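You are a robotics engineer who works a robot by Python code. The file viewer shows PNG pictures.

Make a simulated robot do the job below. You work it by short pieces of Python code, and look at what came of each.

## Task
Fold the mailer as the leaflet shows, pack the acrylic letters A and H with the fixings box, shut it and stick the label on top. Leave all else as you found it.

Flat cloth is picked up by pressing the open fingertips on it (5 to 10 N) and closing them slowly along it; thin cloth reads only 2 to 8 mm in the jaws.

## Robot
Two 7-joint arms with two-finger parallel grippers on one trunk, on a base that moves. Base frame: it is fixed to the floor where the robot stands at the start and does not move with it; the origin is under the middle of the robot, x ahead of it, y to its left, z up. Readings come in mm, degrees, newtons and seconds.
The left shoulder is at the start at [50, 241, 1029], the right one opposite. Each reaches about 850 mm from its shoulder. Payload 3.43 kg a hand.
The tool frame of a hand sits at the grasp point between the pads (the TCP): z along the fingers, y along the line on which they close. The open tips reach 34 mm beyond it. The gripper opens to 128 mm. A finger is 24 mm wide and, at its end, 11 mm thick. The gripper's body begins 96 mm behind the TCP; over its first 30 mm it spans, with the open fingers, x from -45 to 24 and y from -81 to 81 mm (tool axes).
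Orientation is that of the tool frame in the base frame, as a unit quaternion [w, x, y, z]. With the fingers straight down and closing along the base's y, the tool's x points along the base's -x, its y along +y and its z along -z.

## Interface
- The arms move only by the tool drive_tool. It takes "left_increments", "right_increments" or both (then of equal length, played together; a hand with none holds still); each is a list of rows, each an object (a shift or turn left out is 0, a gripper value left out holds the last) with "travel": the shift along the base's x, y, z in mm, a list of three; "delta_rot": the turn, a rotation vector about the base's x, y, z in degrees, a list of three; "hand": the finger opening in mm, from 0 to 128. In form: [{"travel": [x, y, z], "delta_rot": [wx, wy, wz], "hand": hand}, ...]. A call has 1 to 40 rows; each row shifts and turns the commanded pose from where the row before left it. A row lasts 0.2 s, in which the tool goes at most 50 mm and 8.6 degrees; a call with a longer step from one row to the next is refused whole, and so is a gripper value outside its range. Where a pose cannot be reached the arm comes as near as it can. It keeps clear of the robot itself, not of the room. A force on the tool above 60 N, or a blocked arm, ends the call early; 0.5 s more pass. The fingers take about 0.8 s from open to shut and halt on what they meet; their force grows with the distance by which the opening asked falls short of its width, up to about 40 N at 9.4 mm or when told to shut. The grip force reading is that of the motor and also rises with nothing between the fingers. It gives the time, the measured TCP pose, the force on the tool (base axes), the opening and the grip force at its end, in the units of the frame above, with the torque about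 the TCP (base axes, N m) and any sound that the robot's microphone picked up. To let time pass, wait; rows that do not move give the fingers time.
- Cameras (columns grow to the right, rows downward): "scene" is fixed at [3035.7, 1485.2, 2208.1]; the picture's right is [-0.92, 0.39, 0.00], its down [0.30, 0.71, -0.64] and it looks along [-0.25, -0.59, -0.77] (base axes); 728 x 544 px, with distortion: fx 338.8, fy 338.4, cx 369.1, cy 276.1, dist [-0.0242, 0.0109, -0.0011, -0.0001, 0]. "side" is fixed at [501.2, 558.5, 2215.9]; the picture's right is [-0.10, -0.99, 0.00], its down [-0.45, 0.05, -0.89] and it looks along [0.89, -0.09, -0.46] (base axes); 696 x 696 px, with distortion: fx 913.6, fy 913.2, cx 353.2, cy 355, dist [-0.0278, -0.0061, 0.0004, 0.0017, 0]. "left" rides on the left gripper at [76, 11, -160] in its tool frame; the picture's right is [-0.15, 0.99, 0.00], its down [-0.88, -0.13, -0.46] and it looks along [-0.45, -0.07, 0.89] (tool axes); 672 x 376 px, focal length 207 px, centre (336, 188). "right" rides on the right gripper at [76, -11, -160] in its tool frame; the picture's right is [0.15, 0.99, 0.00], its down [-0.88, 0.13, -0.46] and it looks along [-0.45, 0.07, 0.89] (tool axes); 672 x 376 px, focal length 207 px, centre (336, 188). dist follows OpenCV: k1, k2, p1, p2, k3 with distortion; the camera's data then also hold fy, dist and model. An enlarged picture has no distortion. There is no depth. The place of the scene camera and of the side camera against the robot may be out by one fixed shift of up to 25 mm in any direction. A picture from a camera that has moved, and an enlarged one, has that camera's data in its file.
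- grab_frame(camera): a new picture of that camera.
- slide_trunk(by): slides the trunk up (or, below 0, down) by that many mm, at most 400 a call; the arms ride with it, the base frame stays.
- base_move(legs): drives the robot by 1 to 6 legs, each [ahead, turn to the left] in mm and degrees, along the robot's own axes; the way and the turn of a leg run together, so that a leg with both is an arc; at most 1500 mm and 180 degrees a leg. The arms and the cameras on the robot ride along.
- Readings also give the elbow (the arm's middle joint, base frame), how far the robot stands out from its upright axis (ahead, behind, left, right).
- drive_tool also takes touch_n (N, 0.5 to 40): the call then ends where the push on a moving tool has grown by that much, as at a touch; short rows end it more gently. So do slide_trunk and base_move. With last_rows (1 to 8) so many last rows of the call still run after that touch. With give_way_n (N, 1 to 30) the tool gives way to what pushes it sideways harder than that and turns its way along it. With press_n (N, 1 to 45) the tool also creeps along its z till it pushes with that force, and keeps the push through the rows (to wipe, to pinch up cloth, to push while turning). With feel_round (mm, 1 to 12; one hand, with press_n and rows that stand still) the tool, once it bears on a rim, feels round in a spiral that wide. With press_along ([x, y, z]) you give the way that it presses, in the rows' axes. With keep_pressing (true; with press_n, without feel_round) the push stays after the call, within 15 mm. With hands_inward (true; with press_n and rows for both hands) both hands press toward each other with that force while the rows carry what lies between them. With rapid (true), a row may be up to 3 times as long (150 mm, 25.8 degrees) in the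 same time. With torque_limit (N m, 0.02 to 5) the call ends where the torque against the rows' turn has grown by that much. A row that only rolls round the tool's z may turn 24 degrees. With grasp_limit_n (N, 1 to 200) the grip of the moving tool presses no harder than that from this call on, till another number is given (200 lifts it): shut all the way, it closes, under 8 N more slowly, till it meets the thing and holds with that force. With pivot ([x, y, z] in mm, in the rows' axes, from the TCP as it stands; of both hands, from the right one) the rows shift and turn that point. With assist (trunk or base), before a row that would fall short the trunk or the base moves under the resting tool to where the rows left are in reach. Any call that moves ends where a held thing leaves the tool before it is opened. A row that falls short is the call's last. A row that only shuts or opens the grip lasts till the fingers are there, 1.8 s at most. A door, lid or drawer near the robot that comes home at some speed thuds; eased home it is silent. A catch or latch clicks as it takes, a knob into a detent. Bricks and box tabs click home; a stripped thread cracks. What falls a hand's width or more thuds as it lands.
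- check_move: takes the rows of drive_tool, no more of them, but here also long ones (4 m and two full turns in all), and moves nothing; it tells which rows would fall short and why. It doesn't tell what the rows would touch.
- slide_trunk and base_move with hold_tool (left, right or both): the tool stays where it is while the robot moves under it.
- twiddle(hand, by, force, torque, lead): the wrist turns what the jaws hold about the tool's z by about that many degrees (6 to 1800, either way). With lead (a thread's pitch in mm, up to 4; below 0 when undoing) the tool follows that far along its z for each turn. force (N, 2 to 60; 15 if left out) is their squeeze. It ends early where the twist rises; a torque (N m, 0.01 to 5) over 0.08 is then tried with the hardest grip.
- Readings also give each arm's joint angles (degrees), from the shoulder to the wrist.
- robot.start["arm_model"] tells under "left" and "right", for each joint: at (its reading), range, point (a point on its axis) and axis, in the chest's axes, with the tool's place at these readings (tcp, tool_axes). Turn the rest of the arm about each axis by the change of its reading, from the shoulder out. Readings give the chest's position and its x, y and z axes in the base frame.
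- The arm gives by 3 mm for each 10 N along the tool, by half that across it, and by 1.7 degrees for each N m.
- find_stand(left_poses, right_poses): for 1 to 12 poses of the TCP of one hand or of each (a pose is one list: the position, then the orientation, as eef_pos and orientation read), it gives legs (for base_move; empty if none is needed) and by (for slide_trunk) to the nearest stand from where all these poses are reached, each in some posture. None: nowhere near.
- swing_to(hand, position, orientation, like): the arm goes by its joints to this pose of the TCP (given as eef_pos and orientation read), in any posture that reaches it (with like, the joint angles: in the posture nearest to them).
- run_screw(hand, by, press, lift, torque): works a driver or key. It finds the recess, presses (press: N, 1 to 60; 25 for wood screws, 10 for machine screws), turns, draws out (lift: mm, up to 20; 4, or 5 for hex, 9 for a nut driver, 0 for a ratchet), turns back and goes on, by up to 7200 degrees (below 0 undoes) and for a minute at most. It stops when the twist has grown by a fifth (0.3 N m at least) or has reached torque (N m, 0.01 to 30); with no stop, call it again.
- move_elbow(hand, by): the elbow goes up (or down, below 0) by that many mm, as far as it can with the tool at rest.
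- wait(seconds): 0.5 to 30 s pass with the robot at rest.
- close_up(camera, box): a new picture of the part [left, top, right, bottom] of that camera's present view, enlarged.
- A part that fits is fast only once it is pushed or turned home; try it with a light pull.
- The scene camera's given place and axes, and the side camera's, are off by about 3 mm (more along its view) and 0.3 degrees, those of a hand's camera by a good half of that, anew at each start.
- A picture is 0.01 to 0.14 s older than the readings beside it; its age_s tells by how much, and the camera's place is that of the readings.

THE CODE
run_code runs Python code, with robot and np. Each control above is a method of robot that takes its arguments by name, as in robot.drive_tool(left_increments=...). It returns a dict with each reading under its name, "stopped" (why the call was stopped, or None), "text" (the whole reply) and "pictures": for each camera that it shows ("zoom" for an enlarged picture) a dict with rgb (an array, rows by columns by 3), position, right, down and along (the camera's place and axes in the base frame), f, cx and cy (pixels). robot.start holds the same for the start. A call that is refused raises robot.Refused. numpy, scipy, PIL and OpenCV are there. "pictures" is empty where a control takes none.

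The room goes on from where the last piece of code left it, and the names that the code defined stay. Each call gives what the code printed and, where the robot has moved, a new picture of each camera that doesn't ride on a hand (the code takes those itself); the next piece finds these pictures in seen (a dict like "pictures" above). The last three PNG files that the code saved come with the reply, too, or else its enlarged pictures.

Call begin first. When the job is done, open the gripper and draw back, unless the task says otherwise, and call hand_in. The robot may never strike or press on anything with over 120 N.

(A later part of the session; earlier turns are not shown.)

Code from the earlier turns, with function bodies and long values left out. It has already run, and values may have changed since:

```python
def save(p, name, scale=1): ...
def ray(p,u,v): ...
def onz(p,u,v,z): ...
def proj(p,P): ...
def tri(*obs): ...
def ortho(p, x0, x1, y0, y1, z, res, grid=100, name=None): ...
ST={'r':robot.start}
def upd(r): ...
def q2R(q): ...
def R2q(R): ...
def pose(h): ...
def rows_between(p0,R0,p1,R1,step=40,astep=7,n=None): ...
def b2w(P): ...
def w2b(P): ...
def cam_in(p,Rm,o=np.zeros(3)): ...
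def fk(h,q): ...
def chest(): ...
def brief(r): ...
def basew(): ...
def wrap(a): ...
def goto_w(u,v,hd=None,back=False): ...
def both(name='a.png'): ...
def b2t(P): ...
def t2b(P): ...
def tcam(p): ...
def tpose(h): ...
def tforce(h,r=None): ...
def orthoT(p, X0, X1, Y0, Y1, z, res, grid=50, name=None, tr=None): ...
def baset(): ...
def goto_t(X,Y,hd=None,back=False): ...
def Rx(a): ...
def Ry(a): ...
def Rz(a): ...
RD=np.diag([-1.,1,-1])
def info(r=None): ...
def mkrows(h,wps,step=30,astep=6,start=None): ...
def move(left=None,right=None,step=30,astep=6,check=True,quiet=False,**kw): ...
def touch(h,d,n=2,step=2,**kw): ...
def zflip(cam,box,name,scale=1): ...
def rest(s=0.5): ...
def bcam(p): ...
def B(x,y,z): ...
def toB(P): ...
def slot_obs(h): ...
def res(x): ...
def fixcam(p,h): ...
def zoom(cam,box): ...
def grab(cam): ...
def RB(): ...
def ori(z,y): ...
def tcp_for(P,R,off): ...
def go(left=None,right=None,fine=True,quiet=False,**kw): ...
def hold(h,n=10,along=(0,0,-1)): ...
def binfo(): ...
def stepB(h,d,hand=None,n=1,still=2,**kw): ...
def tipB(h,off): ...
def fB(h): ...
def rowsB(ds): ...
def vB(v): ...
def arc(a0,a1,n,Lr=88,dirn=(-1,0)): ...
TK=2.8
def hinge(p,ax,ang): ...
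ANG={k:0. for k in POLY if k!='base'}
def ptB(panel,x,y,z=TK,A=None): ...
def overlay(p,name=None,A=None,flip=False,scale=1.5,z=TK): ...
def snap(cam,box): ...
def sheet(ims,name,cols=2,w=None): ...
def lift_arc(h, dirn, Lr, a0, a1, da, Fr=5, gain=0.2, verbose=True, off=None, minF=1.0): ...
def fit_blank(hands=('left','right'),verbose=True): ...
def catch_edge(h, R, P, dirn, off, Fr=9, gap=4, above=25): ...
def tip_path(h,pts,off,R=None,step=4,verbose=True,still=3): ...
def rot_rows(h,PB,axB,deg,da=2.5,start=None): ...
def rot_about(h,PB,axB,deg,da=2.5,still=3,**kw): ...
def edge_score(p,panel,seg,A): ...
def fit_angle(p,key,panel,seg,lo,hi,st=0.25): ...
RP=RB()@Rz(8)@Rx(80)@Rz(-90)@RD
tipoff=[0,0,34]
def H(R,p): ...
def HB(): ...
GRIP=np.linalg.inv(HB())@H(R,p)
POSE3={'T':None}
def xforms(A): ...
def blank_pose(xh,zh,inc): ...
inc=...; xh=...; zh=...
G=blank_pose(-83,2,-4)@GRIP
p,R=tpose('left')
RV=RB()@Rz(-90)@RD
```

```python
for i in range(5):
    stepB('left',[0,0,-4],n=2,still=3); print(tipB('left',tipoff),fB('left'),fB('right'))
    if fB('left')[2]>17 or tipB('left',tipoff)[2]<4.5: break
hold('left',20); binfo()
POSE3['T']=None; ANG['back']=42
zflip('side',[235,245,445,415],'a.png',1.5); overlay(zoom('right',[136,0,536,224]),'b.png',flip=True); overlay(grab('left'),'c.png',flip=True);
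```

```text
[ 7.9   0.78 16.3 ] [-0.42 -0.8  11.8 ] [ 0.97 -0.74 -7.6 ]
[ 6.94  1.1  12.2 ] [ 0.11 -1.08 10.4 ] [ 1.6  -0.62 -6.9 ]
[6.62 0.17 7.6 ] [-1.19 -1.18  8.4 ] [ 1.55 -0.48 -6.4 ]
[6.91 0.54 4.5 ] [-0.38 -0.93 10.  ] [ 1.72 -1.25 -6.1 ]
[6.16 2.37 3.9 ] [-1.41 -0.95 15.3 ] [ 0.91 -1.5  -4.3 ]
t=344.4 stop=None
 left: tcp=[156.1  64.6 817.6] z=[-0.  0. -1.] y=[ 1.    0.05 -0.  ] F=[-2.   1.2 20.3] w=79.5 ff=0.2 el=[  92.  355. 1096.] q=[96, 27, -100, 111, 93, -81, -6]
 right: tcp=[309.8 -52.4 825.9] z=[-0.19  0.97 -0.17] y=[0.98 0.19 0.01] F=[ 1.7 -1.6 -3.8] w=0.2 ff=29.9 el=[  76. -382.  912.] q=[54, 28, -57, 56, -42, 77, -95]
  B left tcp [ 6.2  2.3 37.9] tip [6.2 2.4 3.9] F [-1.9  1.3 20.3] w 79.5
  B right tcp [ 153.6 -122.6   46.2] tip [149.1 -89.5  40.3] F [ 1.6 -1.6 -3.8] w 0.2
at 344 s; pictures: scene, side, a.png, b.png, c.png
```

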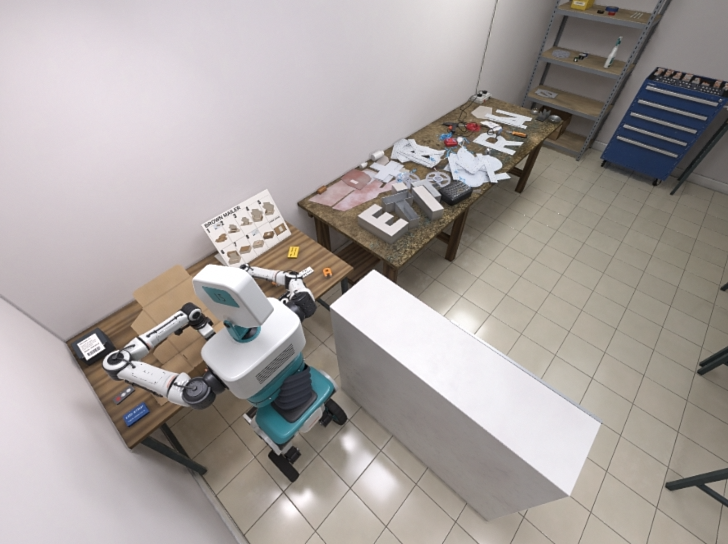

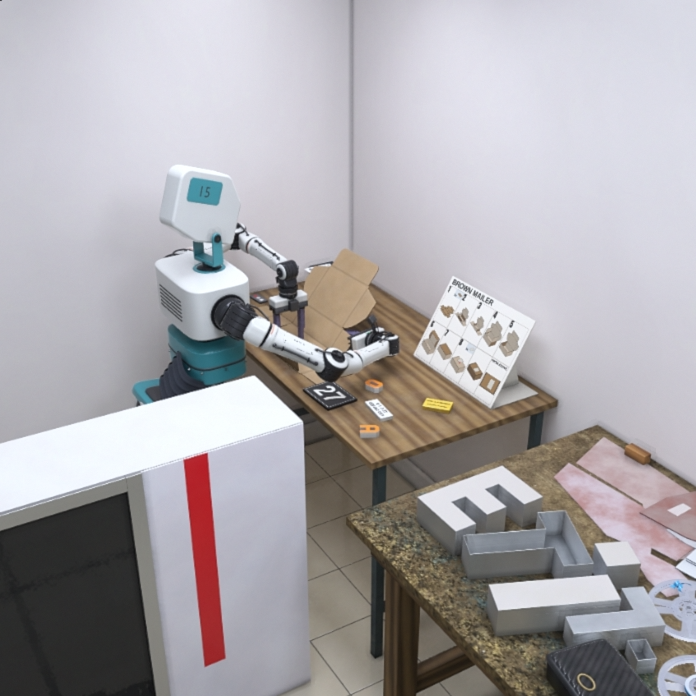

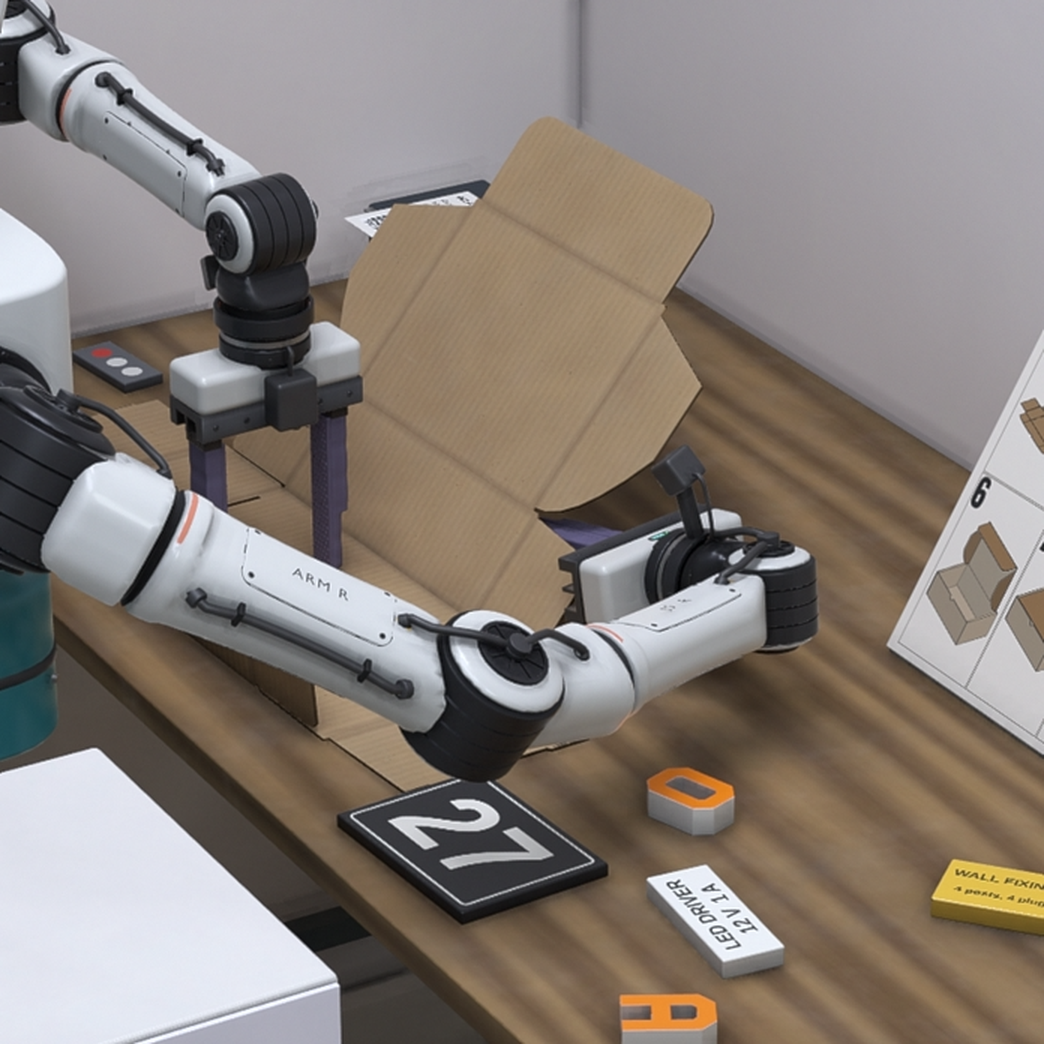

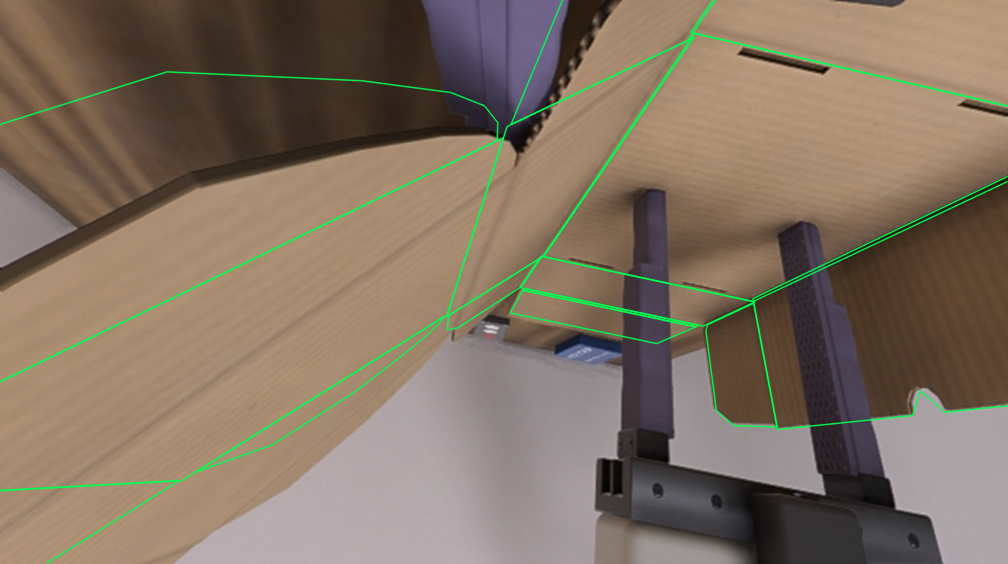

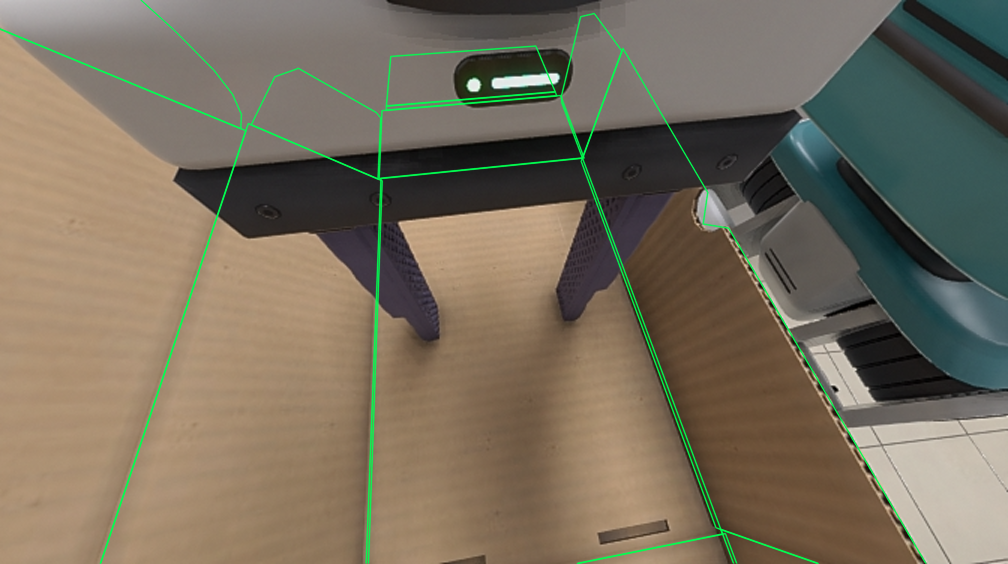

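```python
pts=[(88+72*np.cos(np.radians(a))+11.5,-89,1.4+72*np.sin(np.radians(a))-12) for a in(53,61,69,77,84,90)]
tip_path('right',[tuple(np.round(p,1)) for p in pts],tipoff,step=3)
info()
ANG['back']=90; overlay(zoom('right',[136,0,536,224]),'a.png',flip=True)
tip_path('right',[(120,-89,56),(148,-89,45)],tipoff,step=3)
rest(1); ANG['back']=56;  overlay(zoom('right',[136,0,536,224]),'b.png',flip=True); overlay(zoom('side',[235,215,445,415]),'c.png');
```

```text
(np.float64(142.8), np.float64(-89.0), np.float64(46.9)) tip [144.1 -90.3  45.2] F [ 1.9 -1.7 -4.6] 
(np.float64(134.4), np.float64(-89.0), np.float64(52.4)) tip [133.6 -87.3  54.5] F [ 2.6 -0.7 -2.6] 
(np.float64(125.3), np.float64(-89.0), np.float64(56.6)) tip [126.3 -87.3  56.9] F [ 3.3  2.  -1.1] 
(np.float64(115.7), np.float64(-89.0), np.float64(59.6)) tip [116.1 -89.7  58.8] F [ 2.7  0.7 -2. ] 
(np.float64(107.0), np.float64(-89.0), np.float64(61.0)) tip [106.6 -90.9  62.5] F [ 3.2 -0.7 -1.7] 
(np.float64(99.5), np.float64(-89.0), np.float64(61.4)) tip [100.8 -89.7  62.7] F [ 3.8 -2.1  0.2] 
t=353.2 stop=None
 left: tcp=[156.1  64.6 817.6] z=[-0.  0. -1.] y=[ 1.    0.05 -0.  ] F=[-1.7  0.4 20. ] w=79.5 ff=0.1 el=[  92.  355. 1096.] q=[96, 27, -100, 111, 93, -81, -6]
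 right: tcp=[261.5 -55.2 848.2] z=[-0.18  0.97 -0.17] y=[0.98 0.18 0.01] F=[ 4.  -1.9  0.2] w=0.2 ff=29.2 el=[  45. -426.  910.] q=[49, 37, -56, 76, -42, 68, -89]
(120, -89, 56) tip [118.5 -88.8  52.6] F [ 1.  -1.3 -0.9] 
(148, -89, 45) tip [149.6 -87.6  46.4] F [ 0.3 -0.1  0.5]
at 359 s; pictures: scene, side, a.png, b.png, c.png
```

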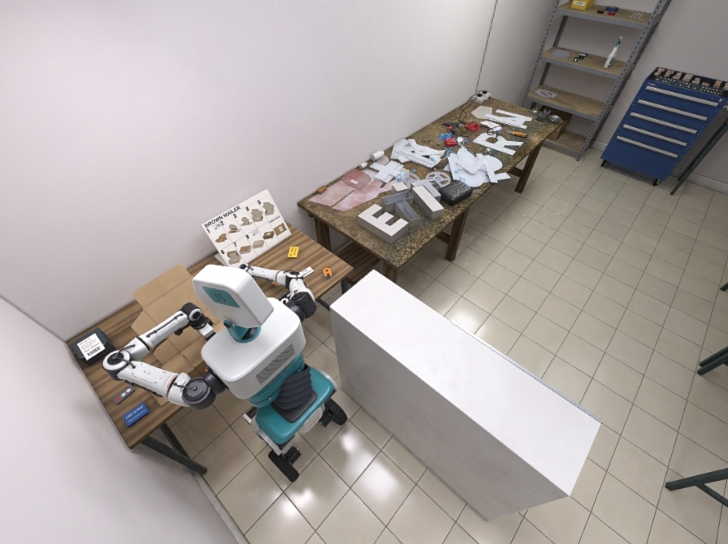

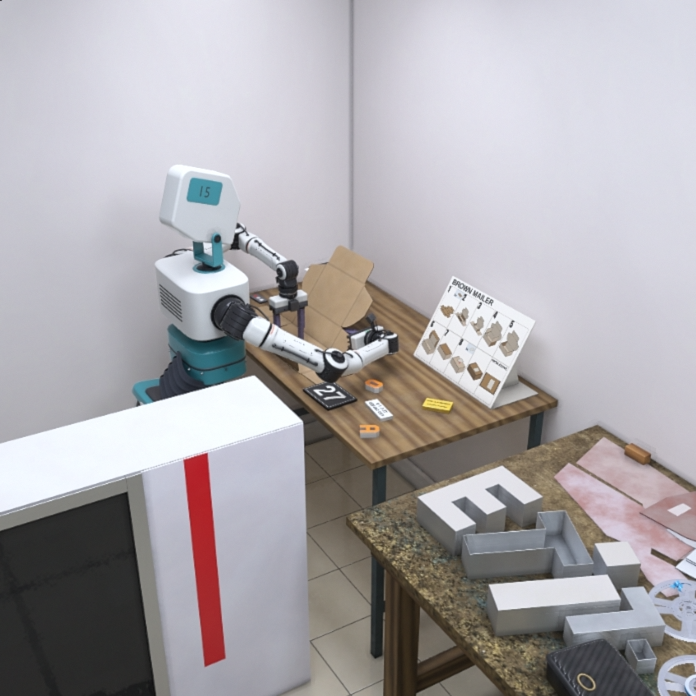

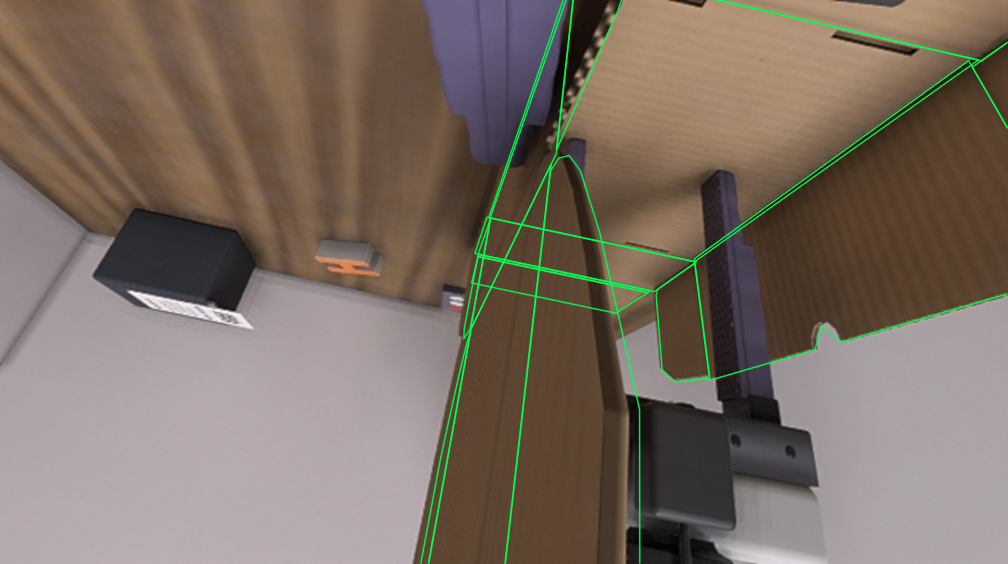

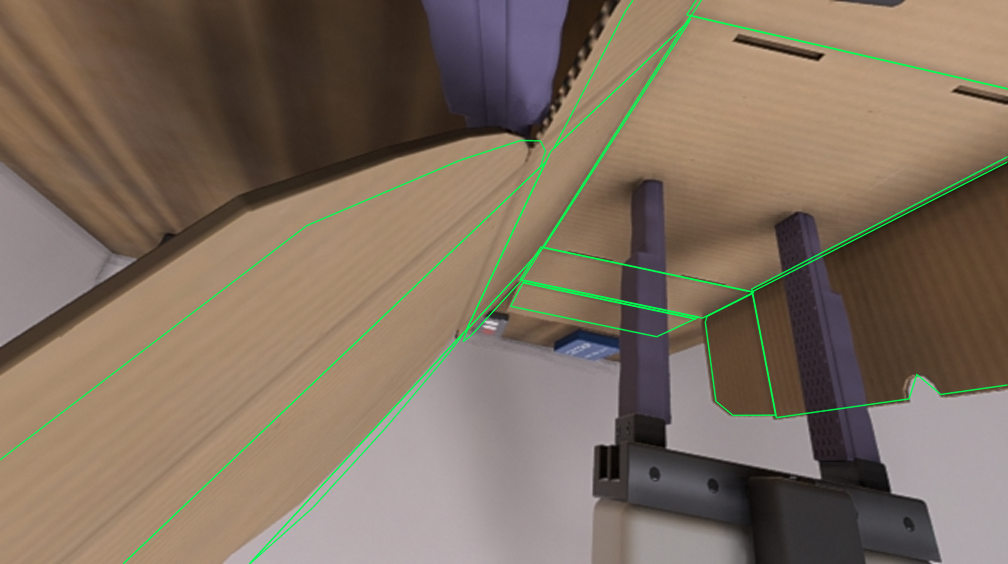

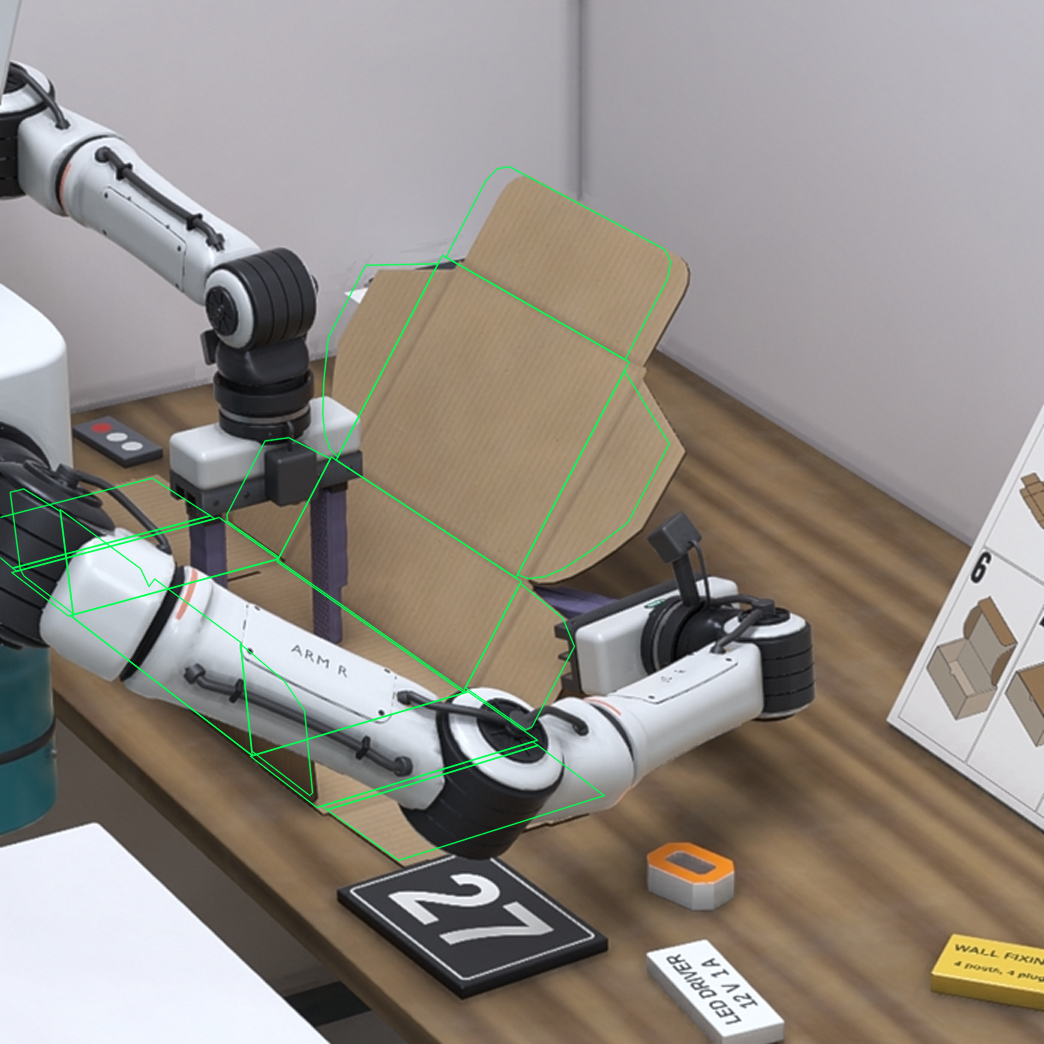

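```python
ANG['back']=53; ANG['lid']=-2
z=zoom('right',[236,60,436,172]); print(fit_angle(z,'back','beR',[(172.7,-133),(169.2,-185)],40,70))
def panel_pose(panel,tip,zdir,ydir,A=None):
    T=xforms(A or ANG)[panel]; R=ori(T[:3,:3]@np.array(zdir,float),T[:3,:3]@np.array(ydir,float)); P=(T@np.array([tip[0],tip[1],TK/2,1.]))[:3]
    return tcp_for(B(*P),R,[0,0,34]),R
s,c=np.sin(np.radians(25)),np.cos(np.radians(25))
ANG['back']=fit_angle(z,'back','beR',[(172.7,-133),(169.2,-185)],45,60)[0]
pg,Rg_=panel_pose('back',(132,-100),(-s,c,0),(0,0,-1))
pre,_=panel_pose('back',(150,-228),(-s,c,0),(0,0,-1))
print(toB(pg),toB(pre),Rg_[:,2]@RB())
go(right=[(tcp_for(B(165,-228,48),RP,tipoff),RP)],step=10,quiet=True)
go(right=[(pre,Rg_,36)],step=8,astep=4)
overlay(zoom('right',[186,20,486,188]),'a.png',flip=True);
```

```text
(69.5, 1.8)
[ 128.83 -130.81   43.73] [ 141.56 -258.81   56.46] [-0.3   0.91 -0.3 ]
t=368.7 stop=None
 left: tcp=[156.1  64.7 817.6] z=[-0.  0. -1.] y=[ 1.    0.05 -0.  ] F=[ 0.5  0.8 19.1] w=79.5 ff=0.1 el=[  92.  355. 1096.] q=[96, 27, -100, 111, 93, -81, -6]
 right: tcp=[ 305.5 -189.6  837.1] z=[-0.35  0.89 -0.29] y=[ 0.7   0.04 -0.71] F=[-0.5  0.4  0.3] w=35.8 ff=0.1 el=[  95. -399.  962.] q=[66, 31, -64, 35, -43, 104, -57]
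at 369 s; pictures: scene, side, a.png
```

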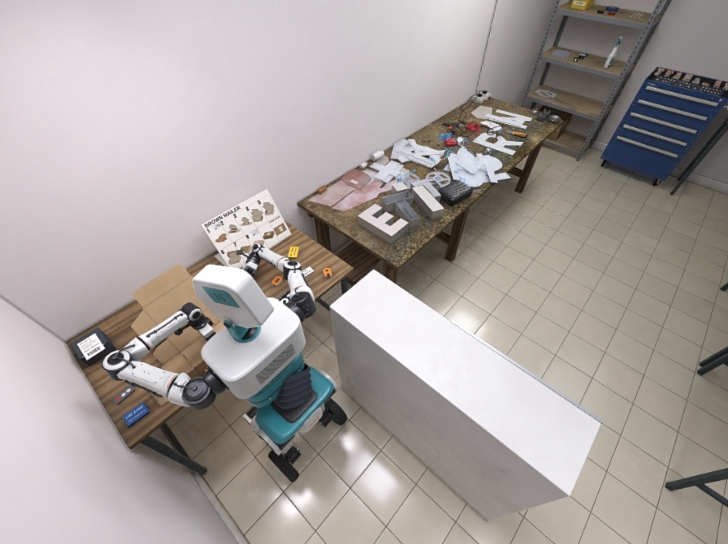

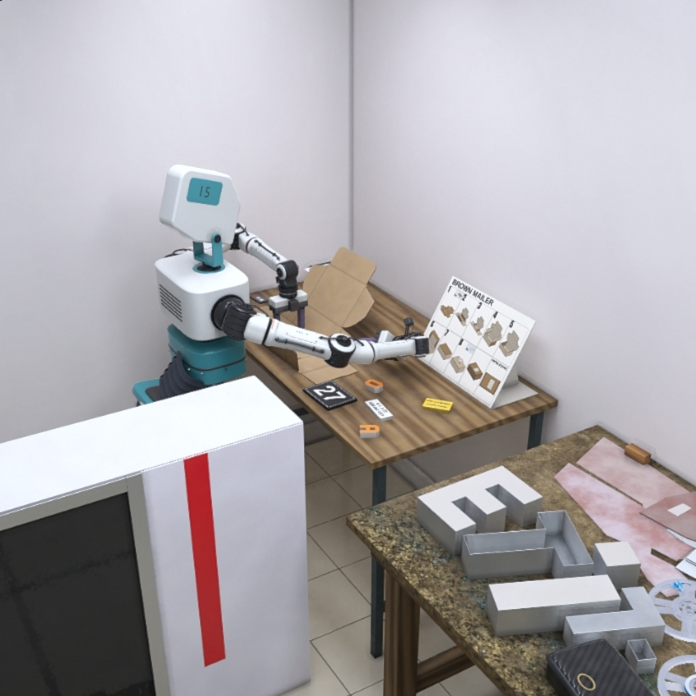

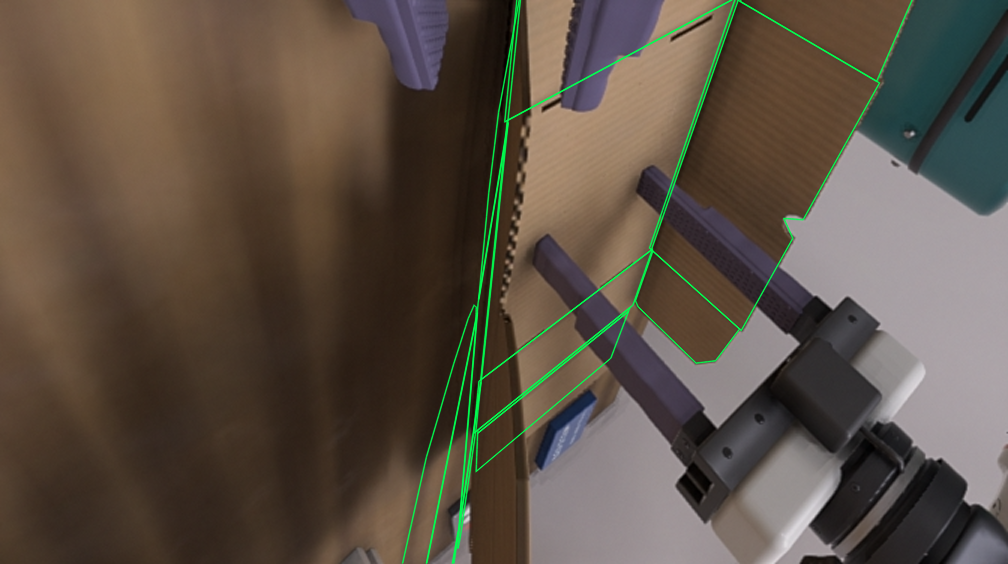

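```python
z=zoom('right',[286,60,386,150]); a=fit_angle(z,'back','beR',[(172.7,-133),(169.2,-185)],40,70); print(a); assert a[1]>8
ANG['back']=a[0]
pg,Rg_=panel_pose('back',(132,-100),(-s,c,0),(0,0,-1))
pre,_=panel_pose('back',(150,-228),(-s,c,0),(0,0,-1))
mid,_=panel_pose('back',(145,-140),(-s,c,0),(0,0,-1))
go(right=[(pre,Rg_)],step=8,astep=3,quiet=True)
overlay(zoom('right',[186,20,486,188]),'a.png',flip=True);
go(right=[(mid,Rg_),(pg,Rg_)],step=6,touch_n=4); binfo()
overlay(zoom('right',[186,20,486,188]),'b.png',flip=True); zflip('side',[285,265,435,385],'c.png')
```

```text
(52.25, 31.4)
t=378.2 stop=None
 left: tcp=[156.1  64.7 817.6] z=[-0.  0. -1.] y=[ 1.    0.05 -0.  ] F=[-0.9 -0.7 19.2] w=79.5 ff=0.1 el=[  92.  355. 1096.] q=[96, 27, -100, 111, 93, -81, -6]
 right: tcp=[280.2 -62.  828. ] z=[-0.31  0.89 -0.34] y=[ 0.79  0.04 -0.61] F=[0.  0.1 0.7] w=35.8 ff=0.0 el=[  85. -400.  940.] q=[61, 31, -66, 62, -45, 80, -51]
  B left tcp [ 6.3  2.4 37.9] tip [6.2 2.5 3.9] F [-0.9 -0.7 19.2] w 79.5
  B right tcp [ 123.5 -130.6   48.3] tip [114.6 -99.9  36.8] F [0.  0.1 0.7] w 35.8
at 378 s; pictures: scene, side, a.png, b.png, c.png
```

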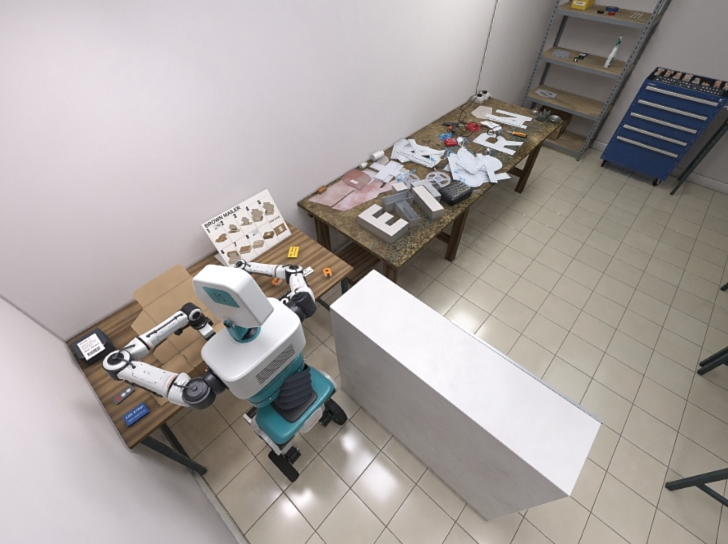

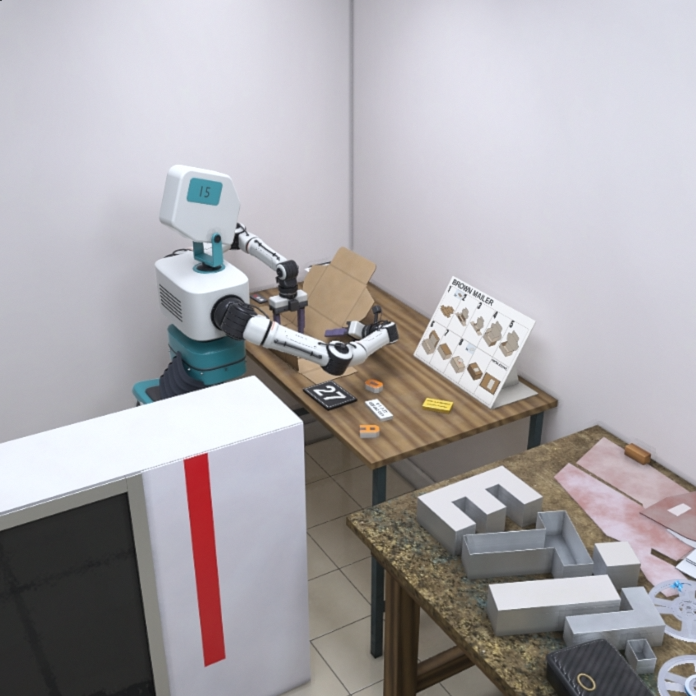

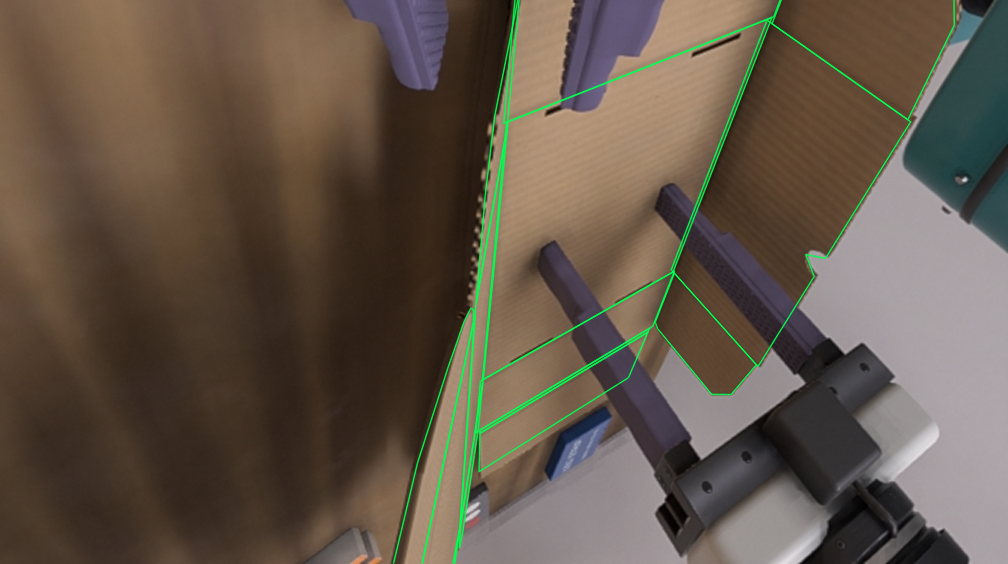

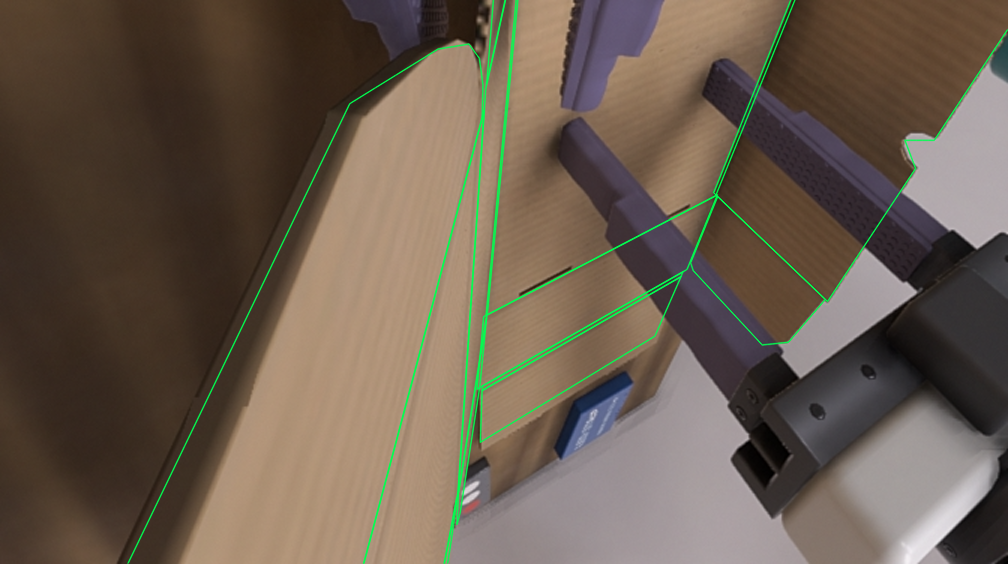

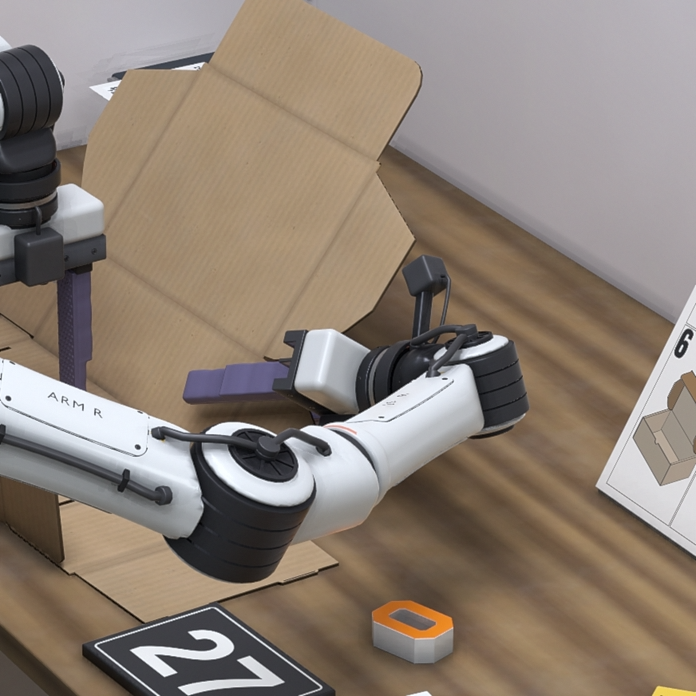

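```python
def safe(left=None,right=None,step=25,astep=5,chunk=4,ymax=462,**kw):
    a={}
    if left is not None: a['left_increments']=mkrows('left',left,step,astep)
    if right is not None: a['right_increments']=mkrows('right',right,step,astep)
    n=max(len(v) for v in a.values())
    for v in a.values(): v+=[{'travel':[0,0,0]} for i in range(n-len(v))]
    if n<=40:
        t=robot.check_move(**a)['text']
        if not t.startswith('every'): print('CHECK',t); raise RuntimeError('reach')
    last=b2t(ST['r']['left_elbow'])[1]
    for i in range(0,n,chunk):
        r=upd(robot.drive_tool(**{k:v[i:i+chunk] for k,v in a.items()},**kw))
        if r['stopped']: info(); raise RuntimeError('stopped')
        y=b2t(r['left_elbow'])[1]
        if y>ymax and y>last+1: info(); raise RuntimeError('left elbow near the wall')
        last=y
    return rest()
stepB('right',[0,0,0],hand=0,still=6,grasp_limit_n=35); binfo()
stepB('left',[0,0,30],n=4)
safe(left=[(B(0,30,190),RV),([230,190,1130],Ry(-35)@Rz(-90)@RD),([380,220,1235],Ry(-60)@Rz(-90)@RD)]); info()
hpb=(86.5,-100,1.4)
for d in(18,18,18): rot_about('right',hpb,(0,-1,0),d); print(b2t(ST['r']['right_elbow']).round(), ST['r']['right_joint angles'])
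ANG['back']=52.25+54; ANG['lid']=0
overlay(zoom('side',[235,215,445,415]),'a.png'); overlay(grab('right'),'b.png',flip=True);
```

```text
B left tcp [ 6.1  2.2 37.9] tip [6.  2.3 3.9] F [-1.1  0.2 18.7] w 79.4
  B right tcp [ 123.4 -130.6   47.1] tip [114.9 -99.8  35.4] F [1.7 1.3 0.4] w 2.5
t=390.2 stop=None
 left: tcp=[ 382.1  222.4 1231.8] z=[ 0.87 -0.   -0.5 ] y=[ 0.5  -0.01  0.87] F=[ 0.4 -0.4 -0.9] w=79.4 ff=0.1 el=[   8.  422. 1203.] q=[122, 42, -82, 90, 71, -78, -44]
 right: tcp=[279.8 -61.4 827.2] z=[-0.3   0.89 -0.34] y=[ 0.79  0.03 -0.61] F=[-0.5  0.   0.2] w=2.5 ff=38.1 el=[  81. -400.  941.] q=[60, 32, -66, 63, -45, 79, -50]
rot 18 F [-0.1  0.3 -0.2] M [-0.15  0.19 -0.05] w 2.5 el [   8.  422. 1203.] 
[  57. -439.  940.] [57.0, 39.4, -62.9, 79.5, -50.7, 67.6, -58.1]
rot 18 F [-0.5  0.1 -0.2] M [-0.13  0.18 -0.05] w 2.5 el [  12.  422. 1201.] 
[  30. -469.  937.] [52.2, 46.3, -60.4, 93.9, -57.3, 56.3, -66.6]
rot 18 F [0.8 0.2 1.5] M [-0.1   0.19  0.  ] w 2.5 el [   8.  423. 1200.] 
[  -4. -492.  935.] [45.5, 51.9, -57.9, 105.7, -64.0, 44.7, -77.4]
at 397 s; pictures: scene, side, a.png, b.png
```

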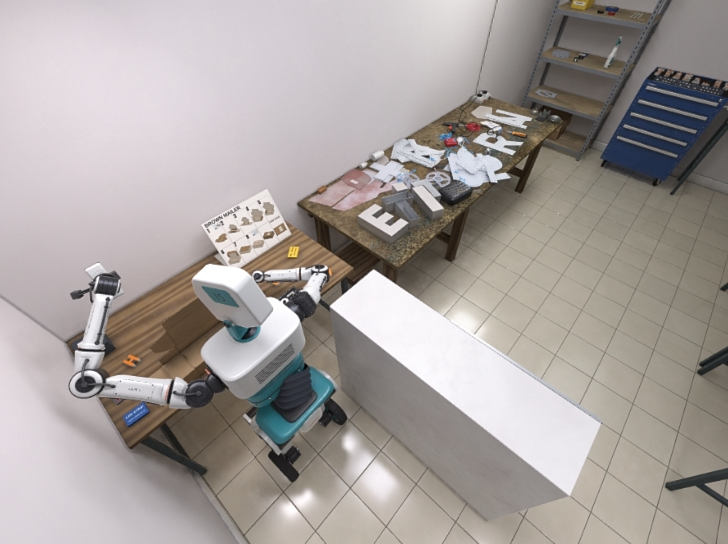

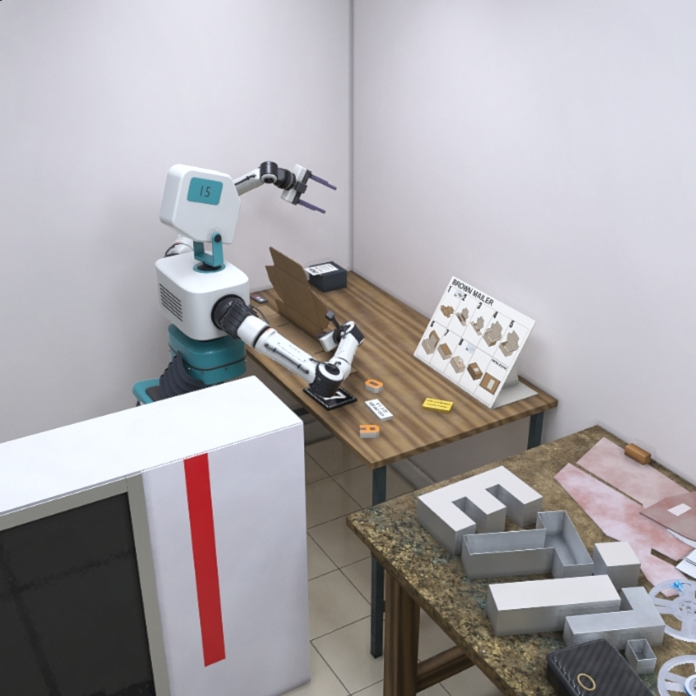

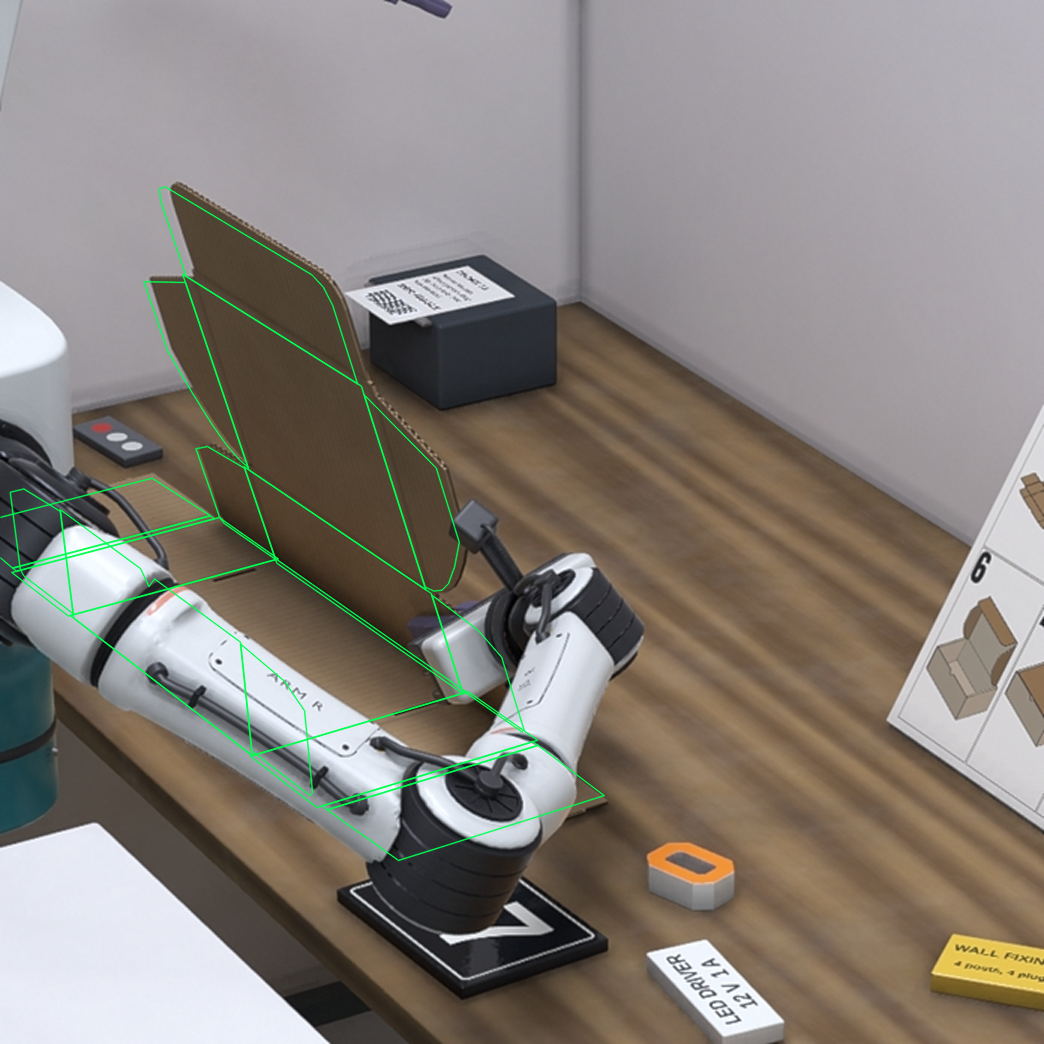

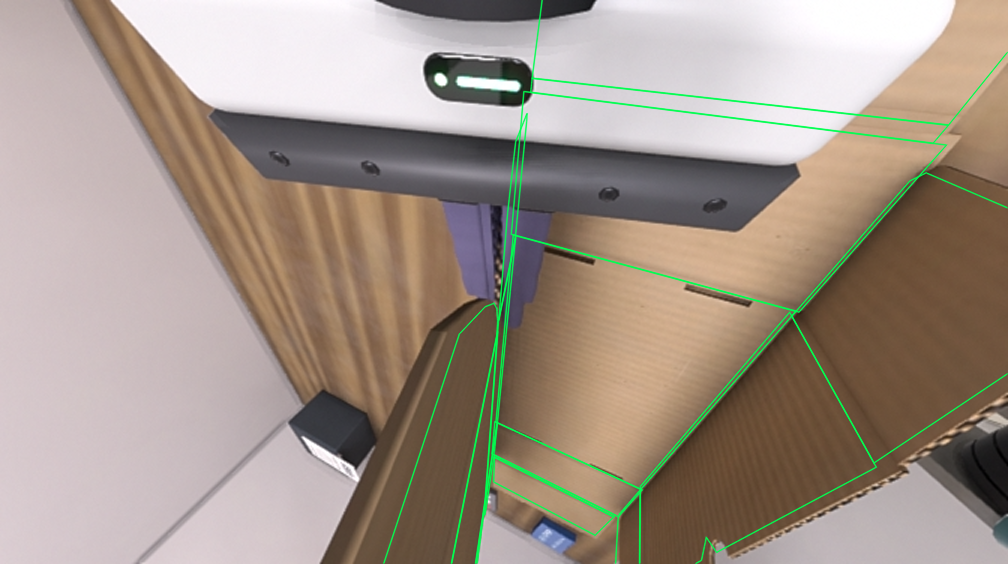

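```python
stepB('right',[0,0,-1.0]); print(fB('right'))
rot_about('right',hpb,(0,-1,0),18); print(b2t(ST['r']['right_elbow']).round())
ANG['back']=124
overlay(zoom('side',[235,215,445,415]),'a.png')
rot_about('right',hpb,(0,-1,0),-18); rot_about('right',hpb,(0,-1,0),-17)
stepB('right',[0,0,0],hand=30,still=5); rest(1)
fit_blank(('right',))
ANG['back']=88
z=zoom('right',[286,100,386,200]); a=fit_angle(z,'back','beR',[(172.7,-133),(169.2,-185)],75,100); print(a)
if a[1]>8: ANG['back']=a[0]
overlay(grab('right'),'b.png',flip=True); overlay(zoom('side',[235,215,445,415]),'c.png');
```

```text
[-0.66  0.69  1.3 ]
rot 18 F [-0.2 -0.4  0.1] M [-0.13  0.18 -0.04] w 2.5 el [   8.  423. 1200.] 
[ -33. -506.  926.]
rot -18 F [ 0.7 -1.   0.2] M [-0.2   0.11  0.01] w 2.5 el [   8.  423. 1200.] 
rot -17 F [-0.2  1.   0.4] M [-0.18  0.05  0.  ] w 2.5 el [   9.  421. 1198.] 
blank [148.84  60.07   2.87] n 3 rms 0.19553986002138662
(83.5, 29.2)
at 407 s; pictures: scene, side, a.png, b.png, c.png
```

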